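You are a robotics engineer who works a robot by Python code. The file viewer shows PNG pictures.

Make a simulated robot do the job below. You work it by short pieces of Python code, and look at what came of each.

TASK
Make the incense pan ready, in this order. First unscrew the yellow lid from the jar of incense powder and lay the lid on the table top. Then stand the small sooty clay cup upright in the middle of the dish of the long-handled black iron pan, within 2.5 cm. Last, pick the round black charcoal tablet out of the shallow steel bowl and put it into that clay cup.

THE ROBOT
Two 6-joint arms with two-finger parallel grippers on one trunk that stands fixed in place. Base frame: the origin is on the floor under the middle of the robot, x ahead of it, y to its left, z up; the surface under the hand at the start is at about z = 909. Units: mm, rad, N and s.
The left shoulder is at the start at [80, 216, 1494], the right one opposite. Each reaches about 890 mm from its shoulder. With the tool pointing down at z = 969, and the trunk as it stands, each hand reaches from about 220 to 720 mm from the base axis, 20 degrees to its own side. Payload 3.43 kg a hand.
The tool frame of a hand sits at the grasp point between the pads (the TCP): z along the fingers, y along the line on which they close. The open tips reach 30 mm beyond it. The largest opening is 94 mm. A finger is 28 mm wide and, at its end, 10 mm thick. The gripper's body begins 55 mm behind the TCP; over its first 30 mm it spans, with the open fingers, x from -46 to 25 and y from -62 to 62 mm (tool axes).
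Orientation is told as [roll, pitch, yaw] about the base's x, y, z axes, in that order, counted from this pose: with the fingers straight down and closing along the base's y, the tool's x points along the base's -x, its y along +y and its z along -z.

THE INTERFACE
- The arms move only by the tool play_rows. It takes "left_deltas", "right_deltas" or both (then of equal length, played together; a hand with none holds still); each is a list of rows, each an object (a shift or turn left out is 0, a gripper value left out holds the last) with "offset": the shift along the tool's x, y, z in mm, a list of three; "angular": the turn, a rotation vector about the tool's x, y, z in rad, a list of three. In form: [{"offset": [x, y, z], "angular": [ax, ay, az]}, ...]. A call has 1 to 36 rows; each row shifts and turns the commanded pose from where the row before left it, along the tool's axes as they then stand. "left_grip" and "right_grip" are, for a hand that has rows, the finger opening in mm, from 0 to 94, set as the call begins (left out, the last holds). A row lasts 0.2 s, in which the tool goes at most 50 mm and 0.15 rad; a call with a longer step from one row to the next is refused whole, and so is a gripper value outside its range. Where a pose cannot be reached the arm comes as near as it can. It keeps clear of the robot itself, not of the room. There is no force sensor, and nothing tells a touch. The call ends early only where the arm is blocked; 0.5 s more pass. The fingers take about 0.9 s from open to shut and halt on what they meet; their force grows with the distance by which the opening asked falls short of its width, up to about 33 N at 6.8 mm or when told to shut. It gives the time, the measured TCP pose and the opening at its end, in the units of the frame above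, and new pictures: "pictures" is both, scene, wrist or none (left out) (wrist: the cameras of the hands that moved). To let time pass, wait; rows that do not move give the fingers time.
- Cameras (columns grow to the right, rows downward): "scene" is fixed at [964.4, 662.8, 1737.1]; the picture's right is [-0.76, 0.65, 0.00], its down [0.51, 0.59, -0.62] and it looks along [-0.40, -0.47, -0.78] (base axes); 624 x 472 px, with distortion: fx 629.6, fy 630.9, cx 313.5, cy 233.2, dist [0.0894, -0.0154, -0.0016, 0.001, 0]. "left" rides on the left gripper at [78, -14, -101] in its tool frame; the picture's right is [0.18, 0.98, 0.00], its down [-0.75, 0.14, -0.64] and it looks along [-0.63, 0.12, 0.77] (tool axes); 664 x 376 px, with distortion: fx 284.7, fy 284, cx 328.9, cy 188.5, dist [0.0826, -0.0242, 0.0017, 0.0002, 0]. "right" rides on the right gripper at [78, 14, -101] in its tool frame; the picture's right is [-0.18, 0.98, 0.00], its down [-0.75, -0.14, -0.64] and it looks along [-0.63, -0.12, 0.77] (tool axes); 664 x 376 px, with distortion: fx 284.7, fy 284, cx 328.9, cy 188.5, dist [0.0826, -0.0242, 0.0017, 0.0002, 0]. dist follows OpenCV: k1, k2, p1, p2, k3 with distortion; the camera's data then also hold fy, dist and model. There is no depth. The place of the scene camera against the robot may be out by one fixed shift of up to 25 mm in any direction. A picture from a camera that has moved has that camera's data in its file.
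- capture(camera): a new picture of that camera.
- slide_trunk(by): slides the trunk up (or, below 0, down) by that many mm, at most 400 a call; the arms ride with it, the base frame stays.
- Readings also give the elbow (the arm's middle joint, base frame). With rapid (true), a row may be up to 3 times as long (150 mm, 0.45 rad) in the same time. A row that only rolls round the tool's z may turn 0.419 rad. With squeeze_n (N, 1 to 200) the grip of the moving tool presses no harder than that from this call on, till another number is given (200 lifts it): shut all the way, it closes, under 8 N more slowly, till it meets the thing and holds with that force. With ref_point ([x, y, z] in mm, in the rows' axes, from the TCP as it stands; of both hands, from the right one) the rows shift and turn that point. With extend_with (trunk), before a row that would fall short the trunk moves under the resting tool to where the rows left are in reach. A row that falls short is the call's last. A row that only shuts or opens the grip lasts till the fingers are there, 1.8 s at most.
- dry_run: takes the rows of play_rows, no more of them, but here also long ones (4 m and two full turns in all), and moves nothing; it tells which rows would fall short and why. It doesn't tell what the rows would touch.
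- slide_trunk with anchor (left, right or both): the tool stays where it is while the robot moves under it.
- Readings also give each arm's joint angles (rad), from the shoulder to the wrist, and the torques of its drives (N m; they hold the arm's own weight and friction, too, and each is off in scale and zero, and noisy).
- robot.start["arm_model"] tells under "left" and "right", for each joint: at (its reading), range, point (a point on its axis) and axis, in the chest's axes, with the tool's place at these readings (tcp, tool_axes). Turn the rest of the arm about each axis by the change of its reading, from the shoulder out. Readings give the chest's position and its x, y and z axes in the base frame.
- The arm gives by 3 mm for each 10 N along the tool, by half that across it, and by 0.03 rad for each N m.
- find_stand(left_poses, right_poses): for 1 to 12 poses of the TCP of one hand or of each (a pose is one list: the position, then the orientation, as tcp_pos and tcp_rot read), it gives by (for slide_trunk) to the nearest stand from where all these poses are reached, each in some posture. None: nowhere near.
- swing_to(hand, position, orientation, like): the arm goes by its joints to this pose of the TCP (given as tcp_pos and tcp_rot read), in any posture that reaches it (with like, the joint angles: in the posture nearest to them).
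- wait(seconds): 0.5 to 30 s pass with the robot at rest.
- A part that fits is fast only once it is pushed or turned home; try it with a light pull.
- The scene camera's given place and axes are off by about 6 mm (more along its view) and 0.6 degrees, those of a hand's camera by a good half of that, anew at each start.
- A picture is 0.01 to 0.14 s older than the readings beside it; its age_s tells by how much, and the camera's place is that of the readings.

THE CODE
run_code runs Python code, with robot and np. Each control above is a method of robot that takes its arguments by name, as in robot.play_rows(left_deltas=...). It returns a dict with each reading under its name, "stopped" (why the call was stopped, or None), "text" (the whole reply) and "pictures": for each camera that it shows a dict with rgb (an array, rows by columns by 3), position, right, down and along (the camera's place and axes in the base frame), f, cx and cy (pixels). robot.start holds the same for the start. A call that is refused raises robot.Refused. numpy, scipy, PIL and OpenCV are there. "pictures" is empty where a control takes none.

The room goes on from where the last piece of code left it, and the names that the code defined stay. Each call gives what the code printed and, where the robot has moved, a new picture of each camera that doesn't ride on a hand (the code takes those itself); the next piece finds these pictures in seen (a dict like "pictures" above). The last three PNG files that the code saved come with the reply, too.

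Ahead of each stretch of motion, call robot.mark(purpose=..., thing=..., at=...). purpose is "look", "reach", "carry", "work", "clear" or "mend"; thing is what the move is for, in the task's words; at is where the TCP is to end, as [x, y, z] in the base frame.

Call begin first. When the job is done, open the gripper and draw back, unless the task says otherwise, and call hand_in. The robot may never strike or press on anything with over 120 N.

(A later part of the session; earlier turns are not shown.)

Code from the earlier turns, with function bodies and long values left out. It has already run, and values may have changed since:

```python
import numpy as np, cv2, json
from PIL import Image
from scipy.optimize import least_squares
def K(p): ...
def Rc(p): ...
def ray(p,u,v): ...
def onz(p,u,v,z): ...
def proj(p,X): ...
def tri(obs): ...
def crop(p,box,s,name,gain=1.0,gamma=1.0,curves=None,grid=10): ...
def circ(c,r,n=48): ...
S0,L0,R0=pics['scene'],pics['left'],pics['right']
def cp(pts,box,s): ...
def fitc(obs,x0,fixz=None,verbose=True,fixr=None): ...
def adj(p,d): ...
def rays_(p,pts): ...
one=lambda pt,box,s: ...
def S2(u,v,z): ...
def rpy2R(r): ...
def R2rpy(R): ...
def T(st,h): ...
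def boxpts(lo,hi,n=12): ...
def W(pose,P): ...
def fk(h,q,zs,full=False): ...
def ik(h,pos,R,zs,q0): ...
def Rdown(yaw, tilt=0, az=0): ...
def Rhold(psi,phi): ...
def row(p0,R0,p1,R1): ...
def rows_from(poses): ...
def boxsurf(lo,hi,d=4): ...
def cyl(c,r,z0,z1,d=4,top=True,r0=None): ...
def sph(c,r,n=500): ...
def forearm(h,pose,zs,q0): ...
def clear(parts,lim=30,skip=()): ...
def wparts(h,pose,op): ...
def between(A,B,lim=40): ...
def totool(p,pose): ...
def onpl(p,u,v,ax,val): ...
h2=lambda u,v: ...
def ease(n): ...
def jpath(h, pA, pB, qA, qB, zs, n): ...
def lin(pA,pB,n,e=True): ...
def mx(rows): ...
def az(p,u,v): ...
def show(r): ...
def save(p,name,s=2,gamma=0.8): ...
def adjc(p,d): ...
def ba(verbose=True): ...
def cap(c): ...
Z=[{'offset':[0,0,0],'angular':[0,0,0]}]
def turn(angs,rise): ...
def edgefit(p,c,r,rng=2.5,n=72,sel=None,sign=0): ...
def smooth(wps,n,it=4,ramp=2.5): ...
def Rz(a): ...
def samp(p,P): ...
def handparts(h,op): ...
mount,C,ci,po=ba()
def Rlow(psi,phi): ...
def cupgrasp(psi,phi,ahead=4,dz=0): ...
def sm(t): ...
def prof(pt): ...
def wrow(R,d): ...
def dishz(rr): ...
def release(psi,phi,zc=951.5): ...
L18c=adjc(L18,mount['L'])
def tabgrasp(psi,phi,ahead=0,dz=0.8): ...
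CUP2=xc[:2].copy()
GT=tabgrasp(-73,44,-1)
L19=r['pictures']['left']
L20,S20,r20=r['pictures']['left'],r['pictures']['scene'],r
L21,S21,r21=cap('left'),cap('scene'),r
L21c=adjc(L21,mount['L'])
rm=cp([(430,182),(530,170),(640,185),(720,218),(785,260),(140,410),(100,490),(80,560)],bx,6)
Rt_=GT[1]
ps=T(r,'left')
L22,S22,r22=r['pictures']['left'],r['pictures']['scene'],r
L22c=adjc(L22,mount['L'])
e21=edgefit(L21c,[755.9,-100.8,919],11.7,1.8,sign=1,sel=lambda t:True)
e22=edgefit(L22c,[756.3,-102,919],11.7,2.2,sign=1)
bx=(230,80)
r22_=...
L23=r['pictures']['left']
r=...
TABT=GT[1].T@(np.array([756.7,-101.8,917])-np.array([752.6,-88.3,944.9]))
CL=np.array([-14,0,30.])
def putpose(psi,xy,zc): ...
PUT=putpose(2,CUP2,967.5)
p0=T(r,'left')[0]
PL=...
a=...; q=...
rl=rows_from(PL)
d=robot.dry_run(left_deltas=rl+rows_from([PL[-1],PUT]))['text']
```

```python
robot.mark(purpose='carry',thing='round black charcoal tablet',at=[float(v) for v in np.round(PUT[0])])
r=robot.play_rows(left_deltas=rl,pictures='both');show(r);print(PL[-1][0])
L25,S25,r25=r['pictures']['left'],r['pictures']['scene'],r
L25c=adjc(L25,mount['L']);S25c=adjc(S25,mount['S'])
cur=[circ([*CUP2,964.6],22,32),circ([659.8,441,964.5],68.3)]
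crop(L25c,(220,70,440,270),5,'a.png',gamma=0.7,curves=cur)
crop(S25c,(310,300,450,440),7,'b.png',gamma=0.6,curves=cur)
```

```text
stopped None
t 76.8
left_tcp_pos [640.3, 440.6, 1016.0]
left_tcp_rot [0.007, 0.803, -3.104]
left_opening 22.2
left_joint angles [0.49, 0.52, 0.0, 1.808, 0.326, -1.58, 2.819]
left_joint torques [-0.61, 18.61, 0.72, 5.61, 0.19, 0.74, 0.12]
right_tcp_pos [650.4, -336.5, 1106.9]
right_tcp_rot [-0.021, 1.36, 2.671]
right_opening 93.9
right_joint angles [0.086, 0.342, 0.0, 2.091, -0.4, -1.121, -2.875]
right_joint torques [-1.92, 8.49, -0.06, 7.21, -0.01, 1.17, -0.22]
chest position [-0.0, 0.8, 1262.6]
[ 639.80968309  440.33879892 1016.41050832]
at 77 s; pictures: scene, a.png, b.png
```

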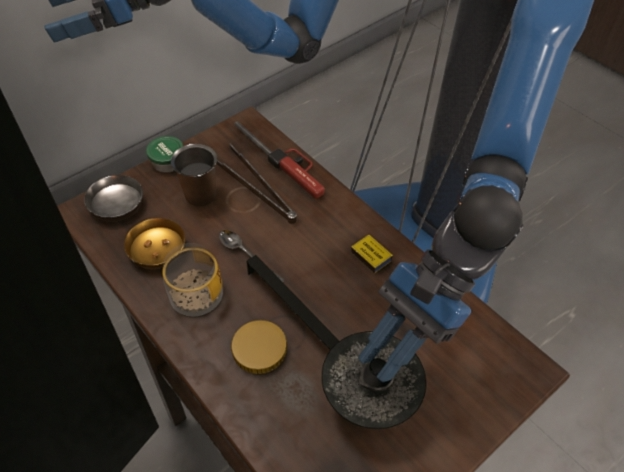

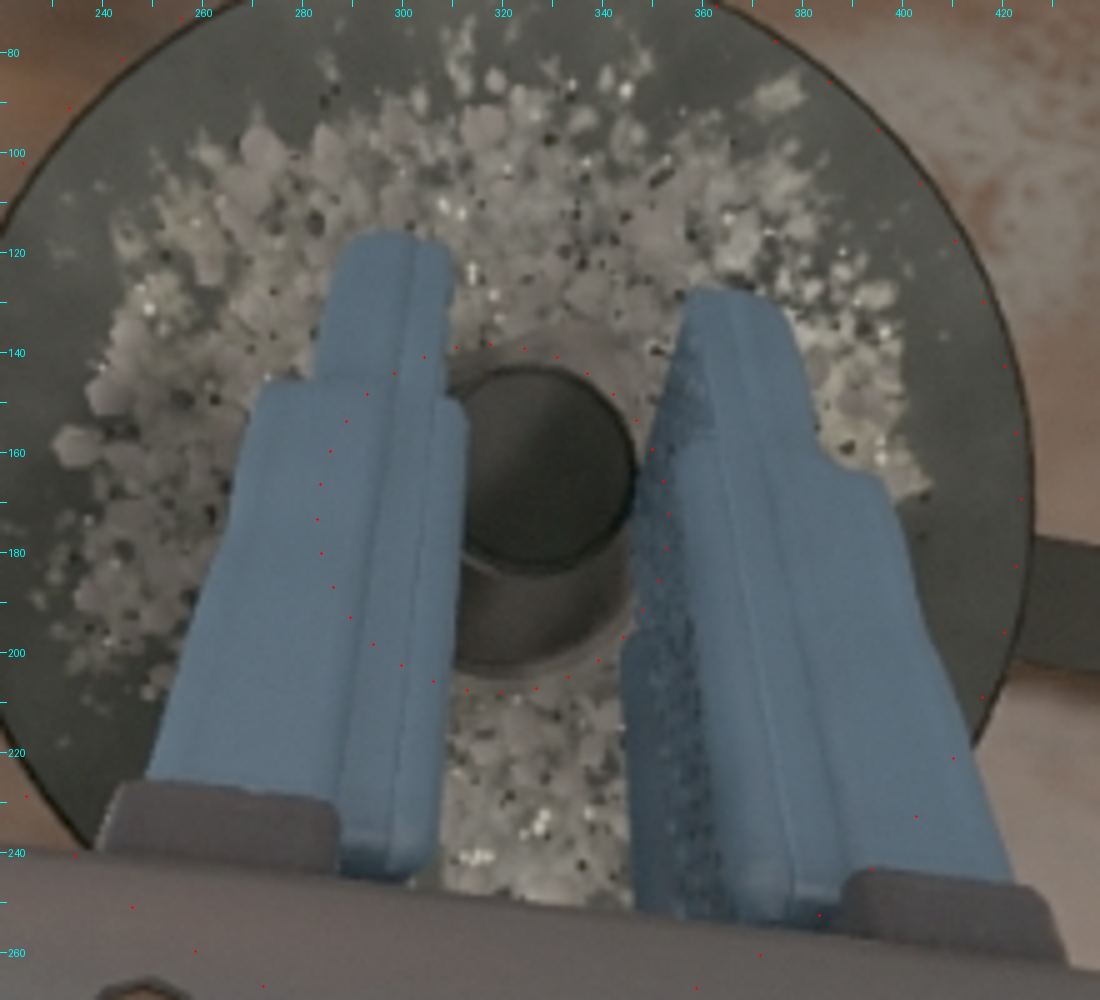

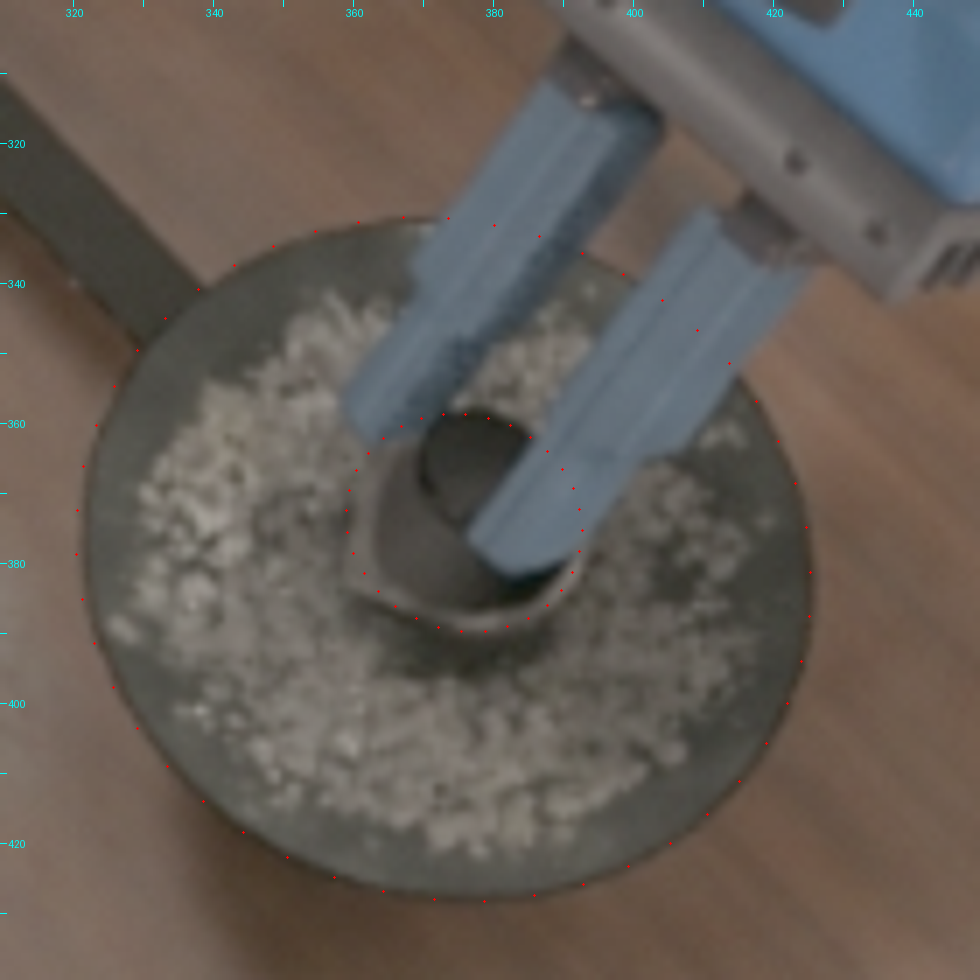

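```python
p0=T(r,'left')[0];Rp=PUT[1]
PL=lin((p0,Rp),(p0+[0.4,-1.3,-18.3],Rp),4)
r=robot.play_rows(left_deltas=rows_from(PL),pictures='both');show(r)
print('corner',np.round(W(T(r,'left'),[CL])[0],1))
crop(r['pictures']['left'],(250,90,410,240),6,'a.png',gamma=0.6)
crop(r['pictures']['scene'],(335,325,425,415),10,'b.png',gamma=0.6)
```

```text
stopped None
t 77.9
left_tcp_pos [642.5, 439.2, 998.0]
left_tcp_rot [0.007, 0.805, -3.102]
left_opening 22.2
left_joint angles [0.487, 0.492, 0.0, 1.792, 0.325, -1.536, 2.808]
left_joint torques [-0.85, 15.97, 0.73, 6.33, 0.2, 0.55, 0.22]
right_tcp_pos [650.3, -336.5, 1106.9]
right_tcp_rot [-0.021, 1.36, 2.669]
right_opening 93.9
right_joint angles [0.086, 0.342, 0.0, 2.091, -0.4, -1.121, -2.875]
right_joint torques [-1.7, 8.86, 0.6, 7.3, -0.11, 1.14, -0.26]
chest position [-0.0, 0.8, 1262.6]
corner [654.4 439.5 967.1]
at 78 s; pictures: scene, a.png, b.png
```

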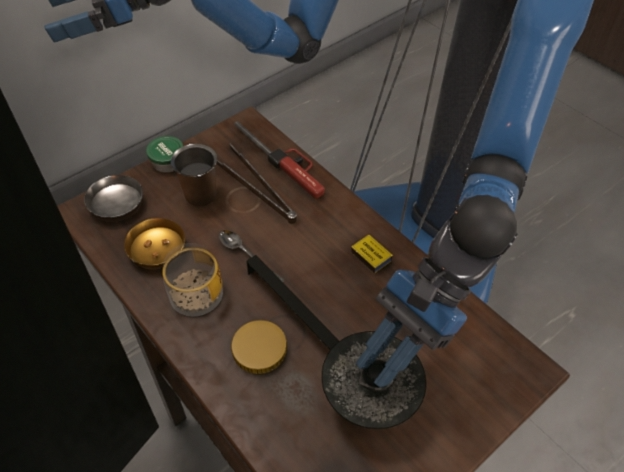

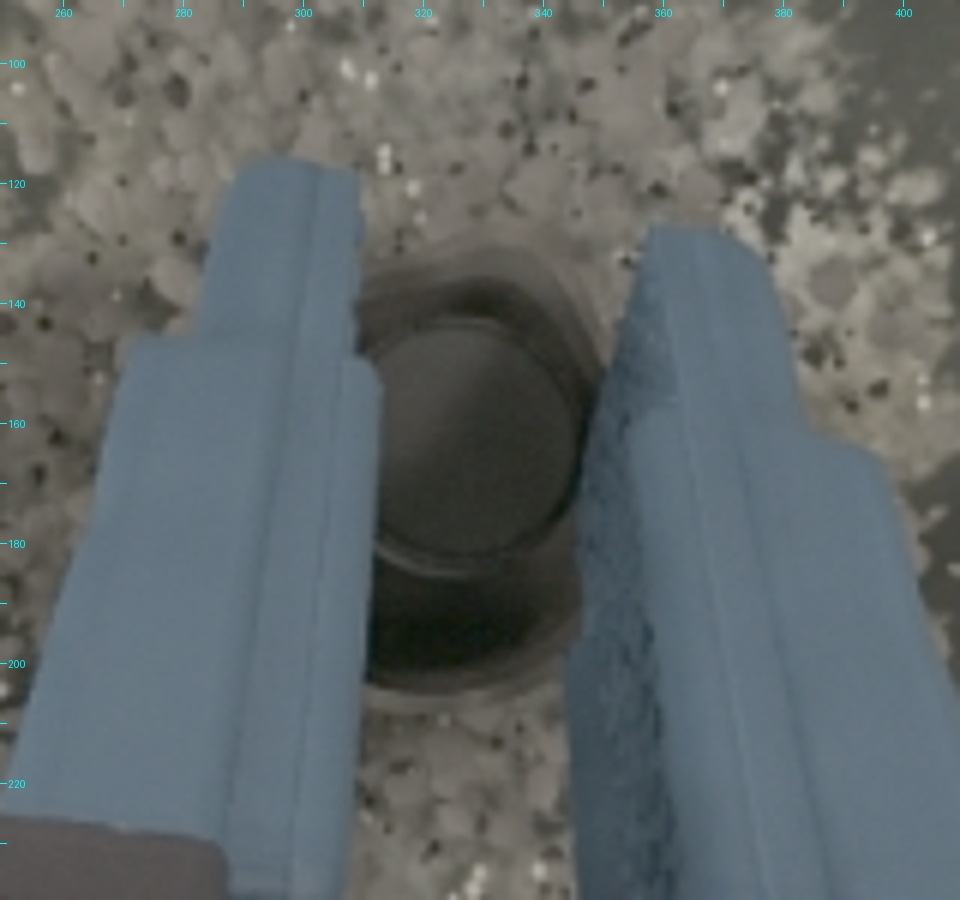

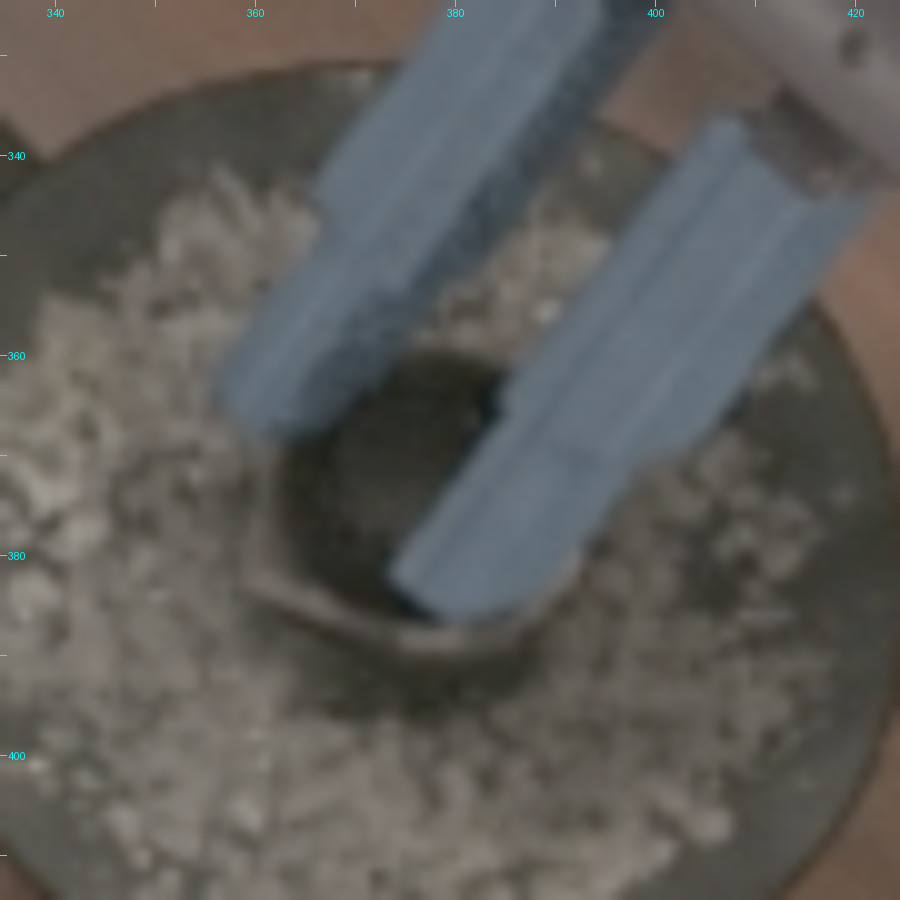

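```python
robot.mark(purpose='clear',thing='round black charcoal tablet',at=[590,420,1110])
r=robot.play_rows(left_deltas=Z*4,left_grip=30,pictures='both');print(r['t'],r['left_opening'],r['left_tcp_pos'],r['left_joint torques'])
crop(r['pictures']['left'],(250,90,410,240),6,'a.png',gamma=0.55)
crop(r['pictures']['scene'],(335,325,425,415),10,'b.png',gamma=0.55)
```

```text
79.2 30.2 [642.0, 439.1, 998.2] [-0.95, 15.96, 1.64, 4.74, 0.09, 0.39, 0.27]
at 79 s; pictures: scene, a.png, b.png
```

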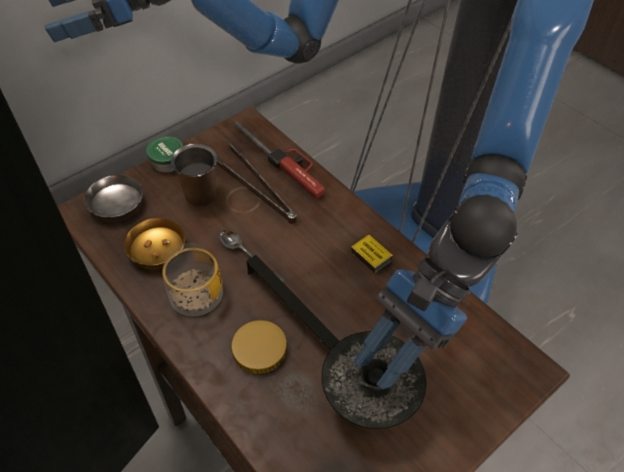

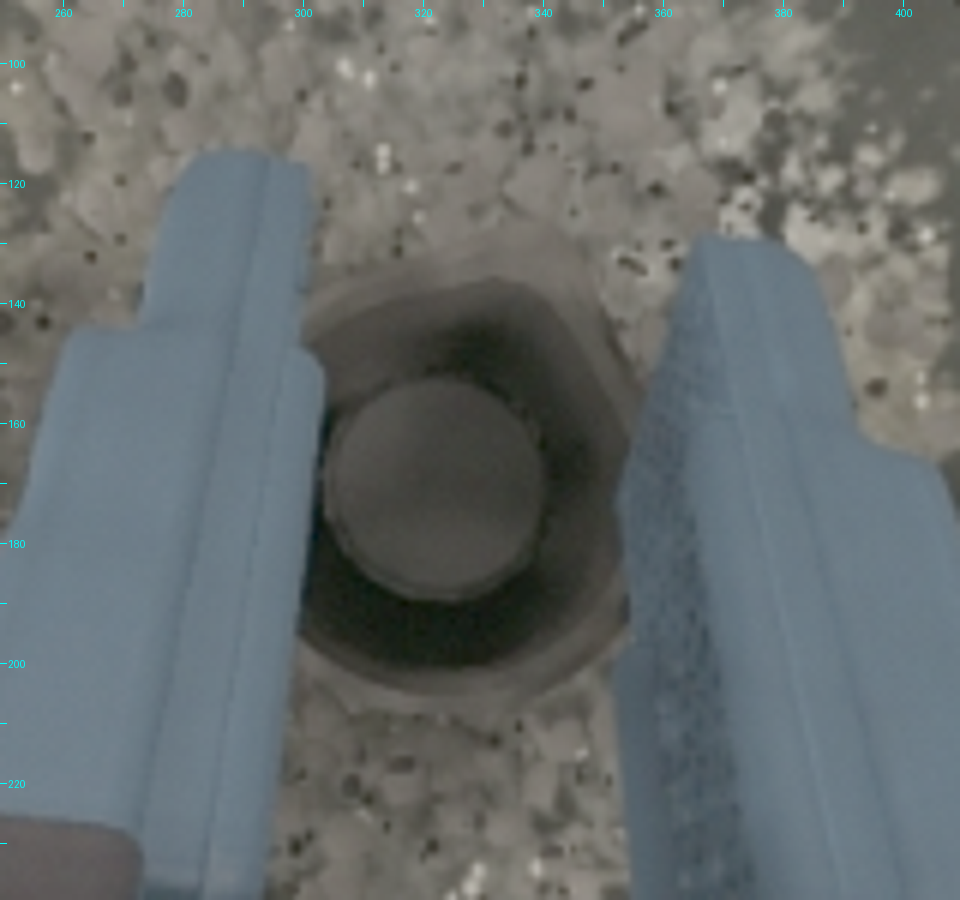

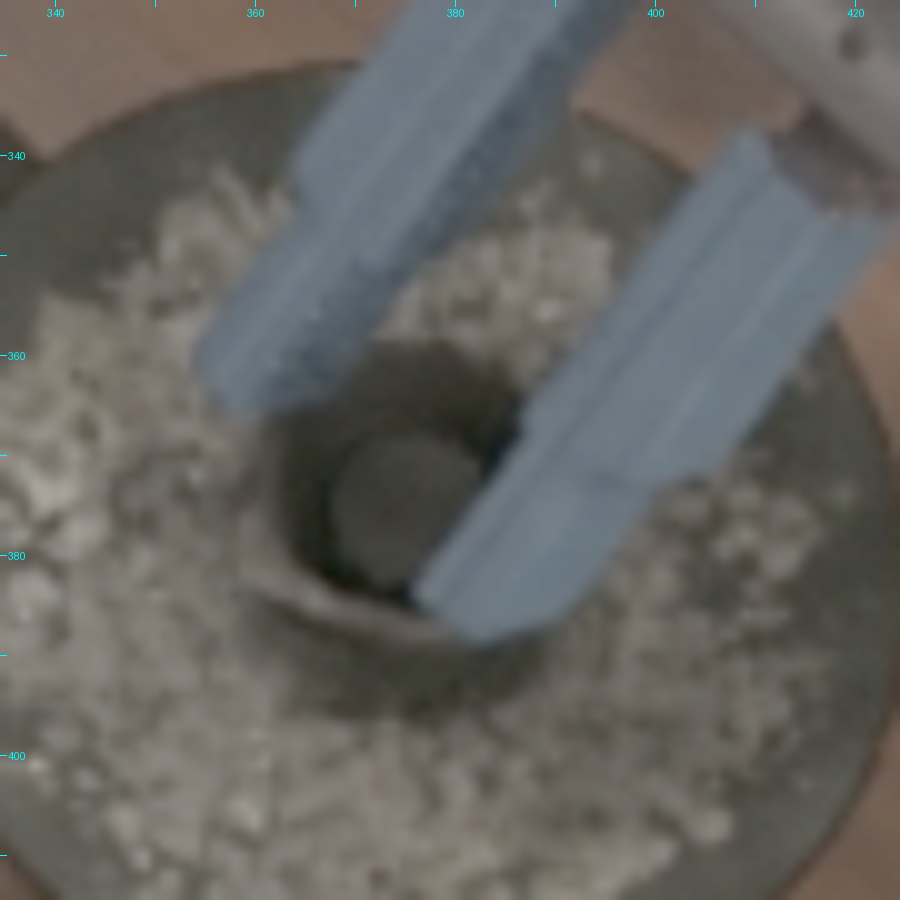

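```python
p0=T(r,'left')[0]
A_=lin((p0,Rp),(p0+[0,0,25],Rp),3)
B_=lin(A_[-1],(np.array([610,430,1110.]),Rhold(2,34)),6)
d=robot.dry_run(left_deltas=rows_from(A_)+rows_from(B_))['text'];print(d);assert d.startswith('every')
r=robot.play_rows(left_deltas=rows_from(A_))
r=robot.play_rows(left_deltas=rows_from(B_),left_grip=94,squeeze_n=200,pictures='both');show(r)
Lf,Sf=r['pictures']['left'],r['pictures']['scene']
crop(Lf,(200,80,460,270),5,'a.png',gamma=0.6)
crop(Sf,(315,320,435,435),9,'b.png',gamma=0.55)
a=np.hstack([p['rgb'][110:440,50:440] for p in (S0,Sf)]);Image.fromarray(((a/255.)**.75*255).astype(np.uint8)).resize((1560,660),Image.BICUBIC).save('c.png')
```

```text
every row is in reach
stopped None
t 81.8
left_tcp_pos [608.5, 429.7, 1109.4]
left_tcp_rot [-0.004, 0.975, -3.108]
left_opening 93.9
left_joint angles [0.524, 0.546, 0.0, 2.054, 0.398, -1.676, 2.896]
left_joint torques [-0.85, 17.71, 2.02, 3.49, 0.3, 1.0, 0.25]
right_tcp_pos [650.4, -336.5, 1106.8]
right_tcp_rot [-0.021, 1.36, 2.671]
right_opening 93.9
right_joint angles [0.086, 0.342, 0.0, 2.091, -0.4, -1.121, -2.875]
right_joint torques [-1.82, 8.42, 0.78, 7.03, -0.07, 1.15, -0.2]
chest position [-0.0, 0.8, 1262.6]
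at 82 s; pictures: scene, a.png, b.png, c.png
```

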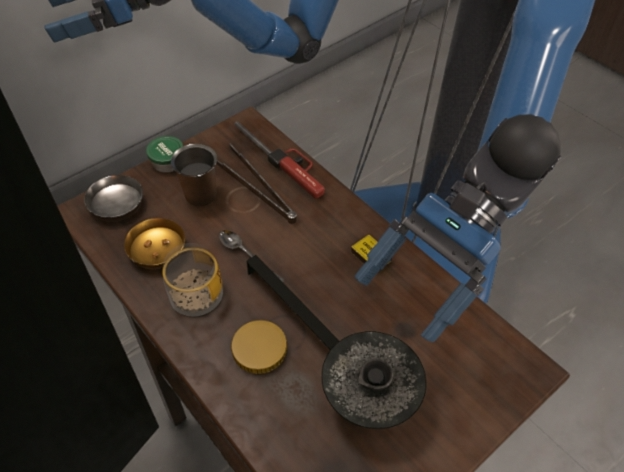

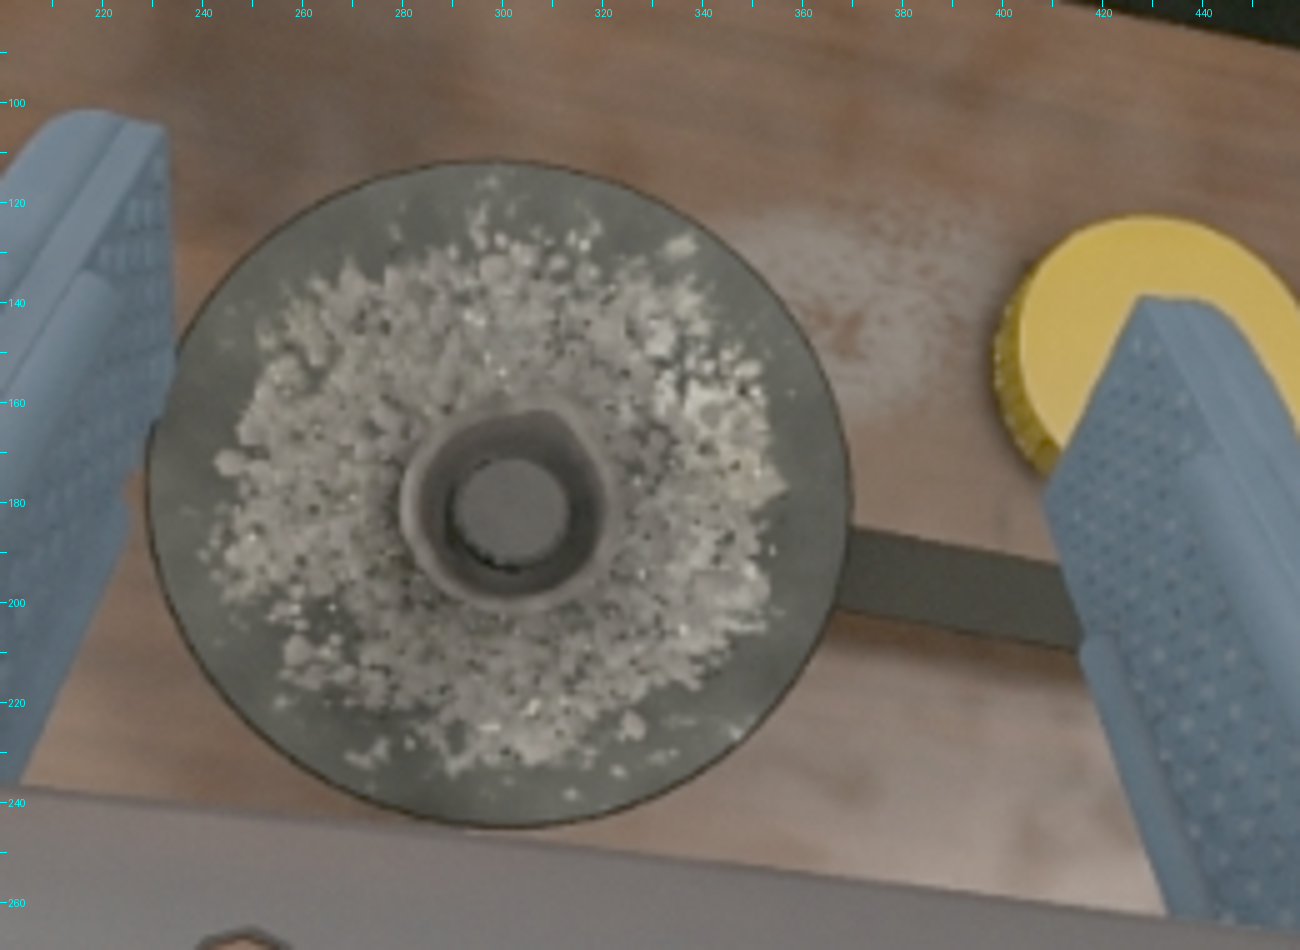

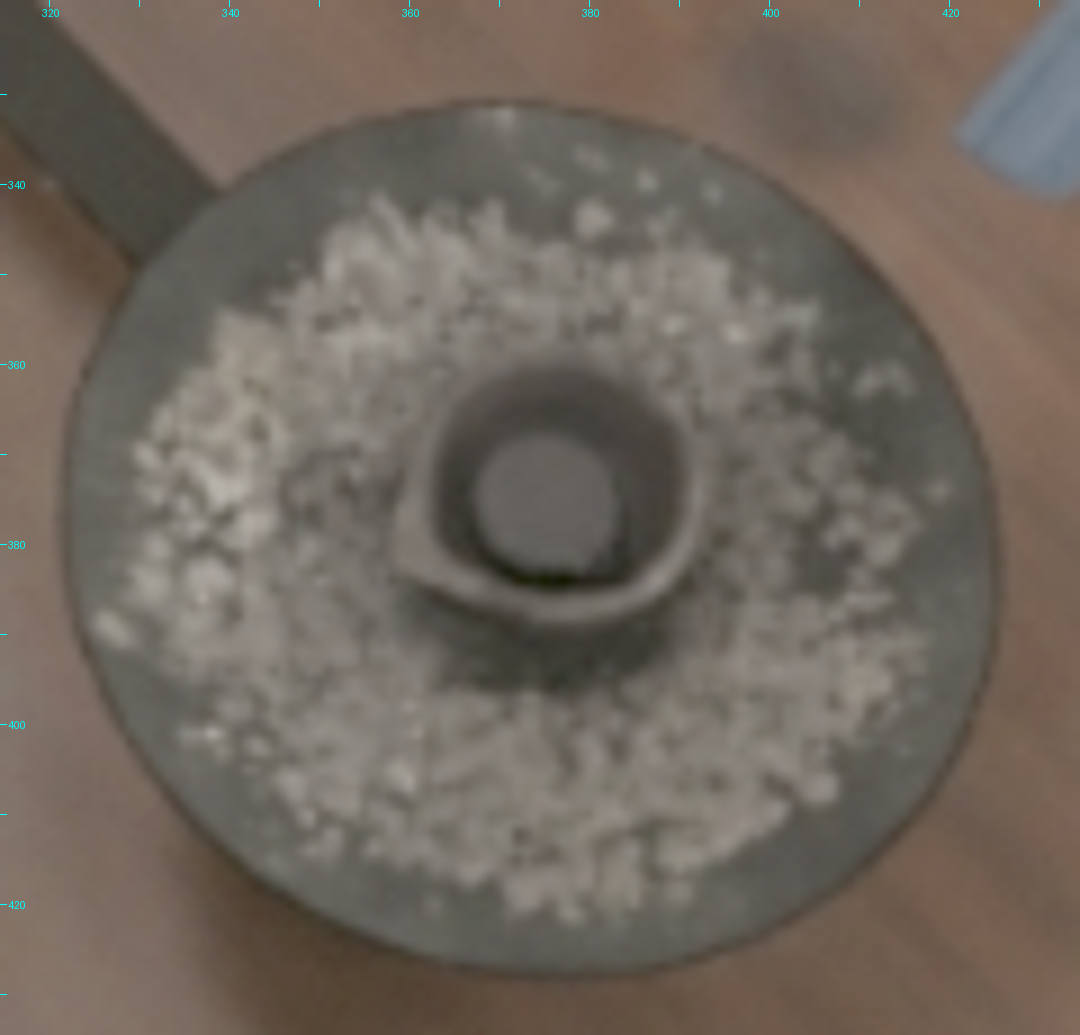

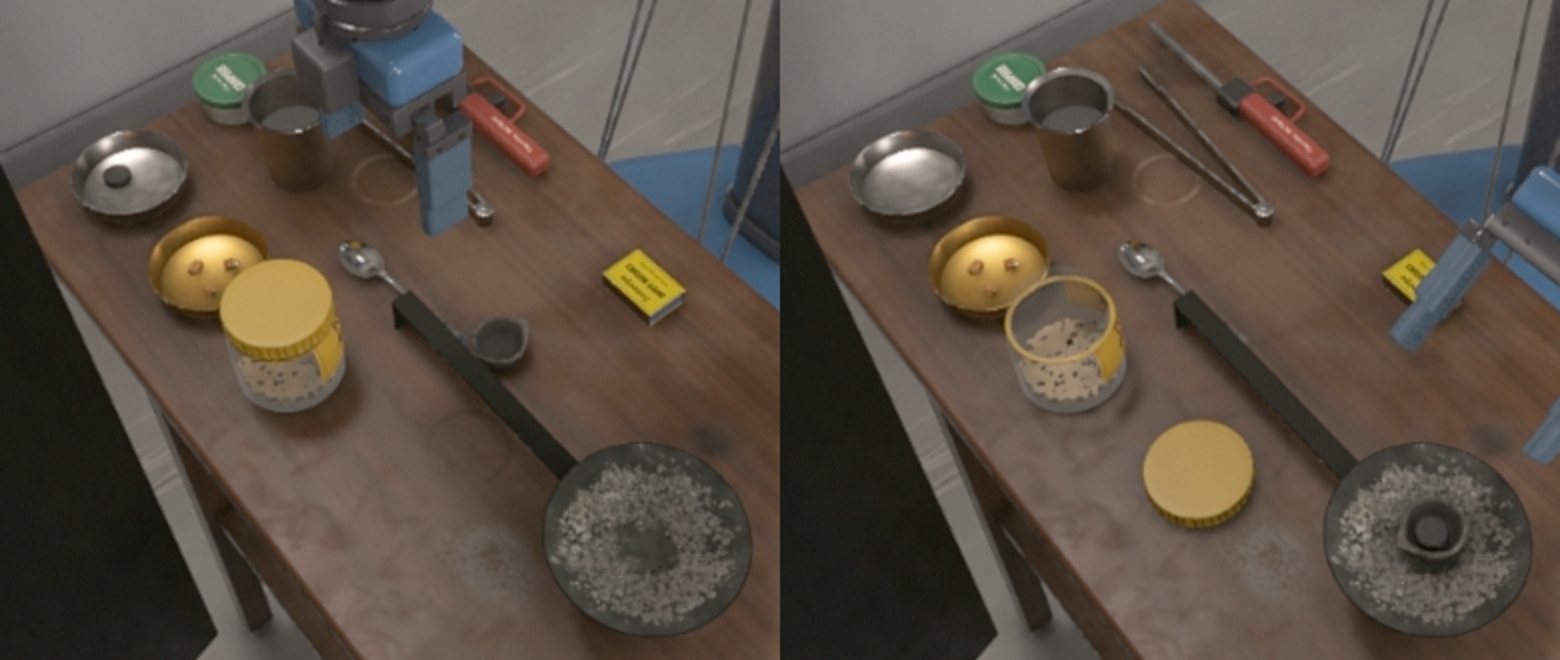

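```python
Lfc,Sfc=adjc(Lf,mount['L']),adjc(Sf,mount['S'])
cL=cp([(400,500),(415,450),(460,415),(622,500),(605,565),(560,603),(505,612),(450,595),(412,555)],(200,80),5)
pL_=cp([(146,480),(200,310),(330,195),(490,159),(660,200),(800,330),(853,500),(800,690),(660,800),(500,829),(330,785),(190,660)],(200,80),5)
cS_=cp([(415,440),(470,375),(555,345),(650,375),(705,450),(700,530),(650,595),(560,625),(490,612)],(315,320),9)
pS_=cp([(60,520),(100,350),(220,190),(370,115),(500,98),(700,145),(900,310),(1000,560),(950,780),(790,930),(570,980),(330,915),(140,750)],(315,320),9)
a=fitc([(Lfc,cL),(Sfc,cS_)],[655,440,963,22]);b=fitc([(Lfc,pL_),(Sfc,pS_)],[659,440,963,69])
print('offset mm',np.round(np.hypot(*(a[:2]-b[:2])),1))
def res(x):
    nrm=np.array([x[4],x[5],1.]);nrm/=np.linalg.norm(nrm);out=[]
    for p,pts in ((Lfc,cL),(Sfc,cS_)):
        d=rays_(p,pts);P=p['position']+d*(((x[:3]-p['position'])@nrm)/(d@nrm))[:,None];out.append(np.linalg.norm(P-x[:3],axis=1)-x[3])
    return np.concatenate(out)
s=least_squares(res,np.r_[a,0,0]);print('tilt deg',np.round(np.degrees(np.arctan(np.hypot(*s.x[4:]))),1),np.round(s.x,2))
```

```text
[652.7 440.4 964.9  21.6] rms 0.7
[659.2 441.2 964.1  68.1] rms 0.73
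offset mm 6.5
tilt deg 9.0 [652.59 440.35 964.35  21.64   0.14  -0.07]
at 82 s; pictures: none, as the robot has not moved
```

```python
def inner(p,c,spout,rng=2.6):
    ok=lambda t: abs((np.degrees(t)-spout+180)%360-180)>50
    return edgefit(p,c,18.6,rng,n=72,sel=ok,sign=1)
def tiltfit(obs,x0):
    def res(x):
        nrm=np.array([x[4],x[5],1.]);nrm/=np.linalg.norm(nrm);out=[]
        for p,pts in obs:
            d=rays_(p,pts);P=p['position']+d*(((x[:3]-p['position'])@nrm)/(d@nrm))[:,None];out.append(np.linalg.norm(P-x[:3],axis=1)-x[3])
        return np.concatenate(out)
    s=least_squares(res,np.r_[x0,18.6,0,0],loss='soft_l1',f_scale=.4);print(np.round(s.x,2),'tilt',np.round(np.degrees(np.arctan(np.hypot(*s.x[4:]))),1),'rms',np.round(np.std(s.fun),2));return s.x
c0=[617.9,240,924.5];c1=[652.7,440.4,965.5];c2=[653.9,440.8,965.5]
tiltfit([(C[k],inner(C[k],c0,182)) for k in ('L10','S','L1')],c0)
L19c=adjc(L19,mount['L']);S20c=adjc(S20,mount['S'])
tiltfit([(p,inner(p,c2,-15)) for p in (L18c,L19c,S20c)],c2)
tiltfit([(p,inner(p,c1,-20)) for p in (Lfc,Sfc)],c1)
crop(L19c,(260,150,380,260),8,'a.png',gamma=0.55,curves=[circ(c2,22,32)])
a_=np.hstack([p['rgb'][350:402,350:402] for p in (S20,Sf)]);Image.fromarray(((a_/255.)**.55*255).astype(np.uint8)).resize((104*13,52*13),Image.BICUBIC).save('b.png')
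```

```text
[618.26 240.32 926.05  18.41   0.07  -0.04] tilt 4.5 rms 0.41
[653.68 440.53 964.43  18.73   0.03  -0.03] tilt 2.5 rms 0.98
[652.04 440.4  965.27  18.24   0.07  -0.04] tilt 4.8 rms 0.39
at 82 s; pictures: a.png, b.png
```

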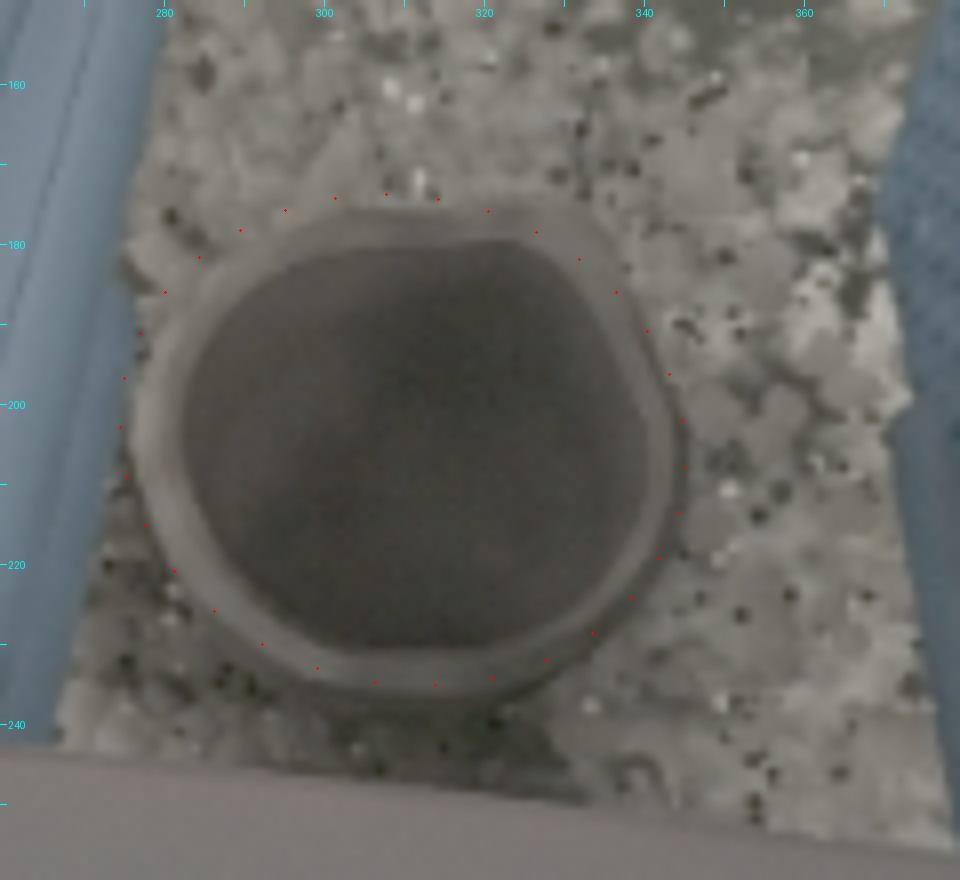

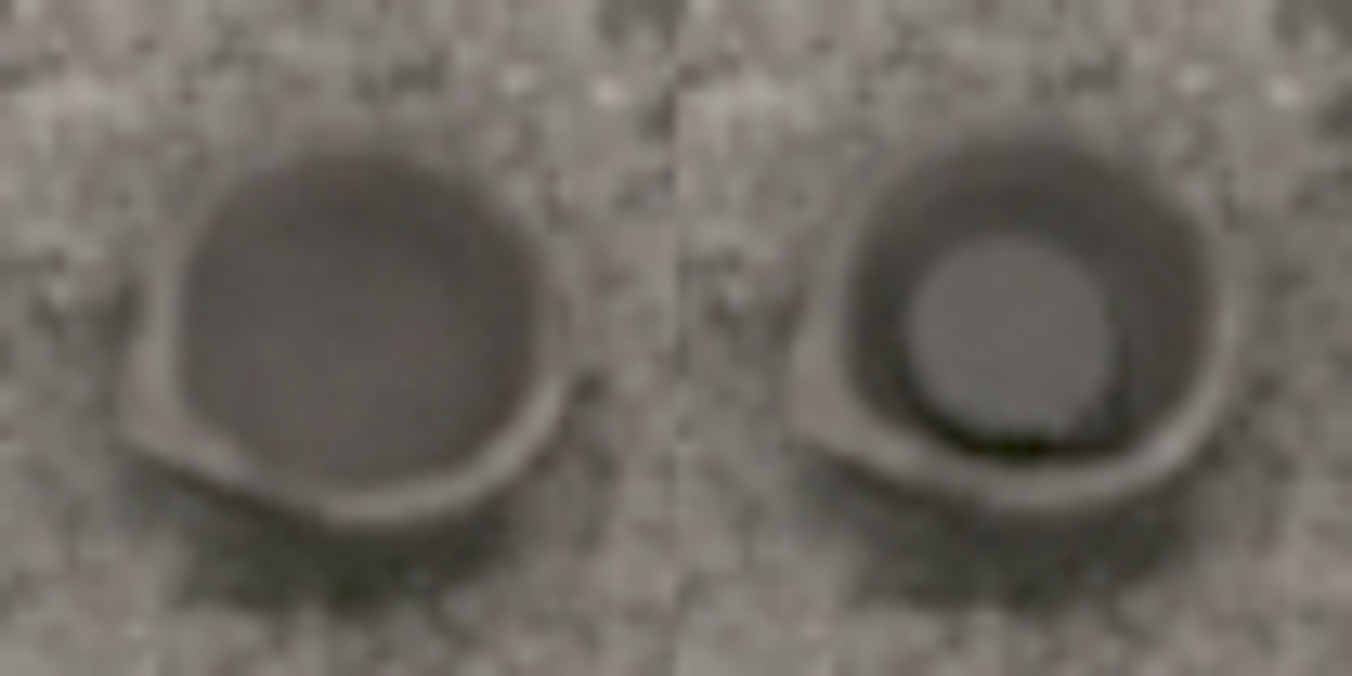

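Request:
hand_in()

```text
Handed in.
```

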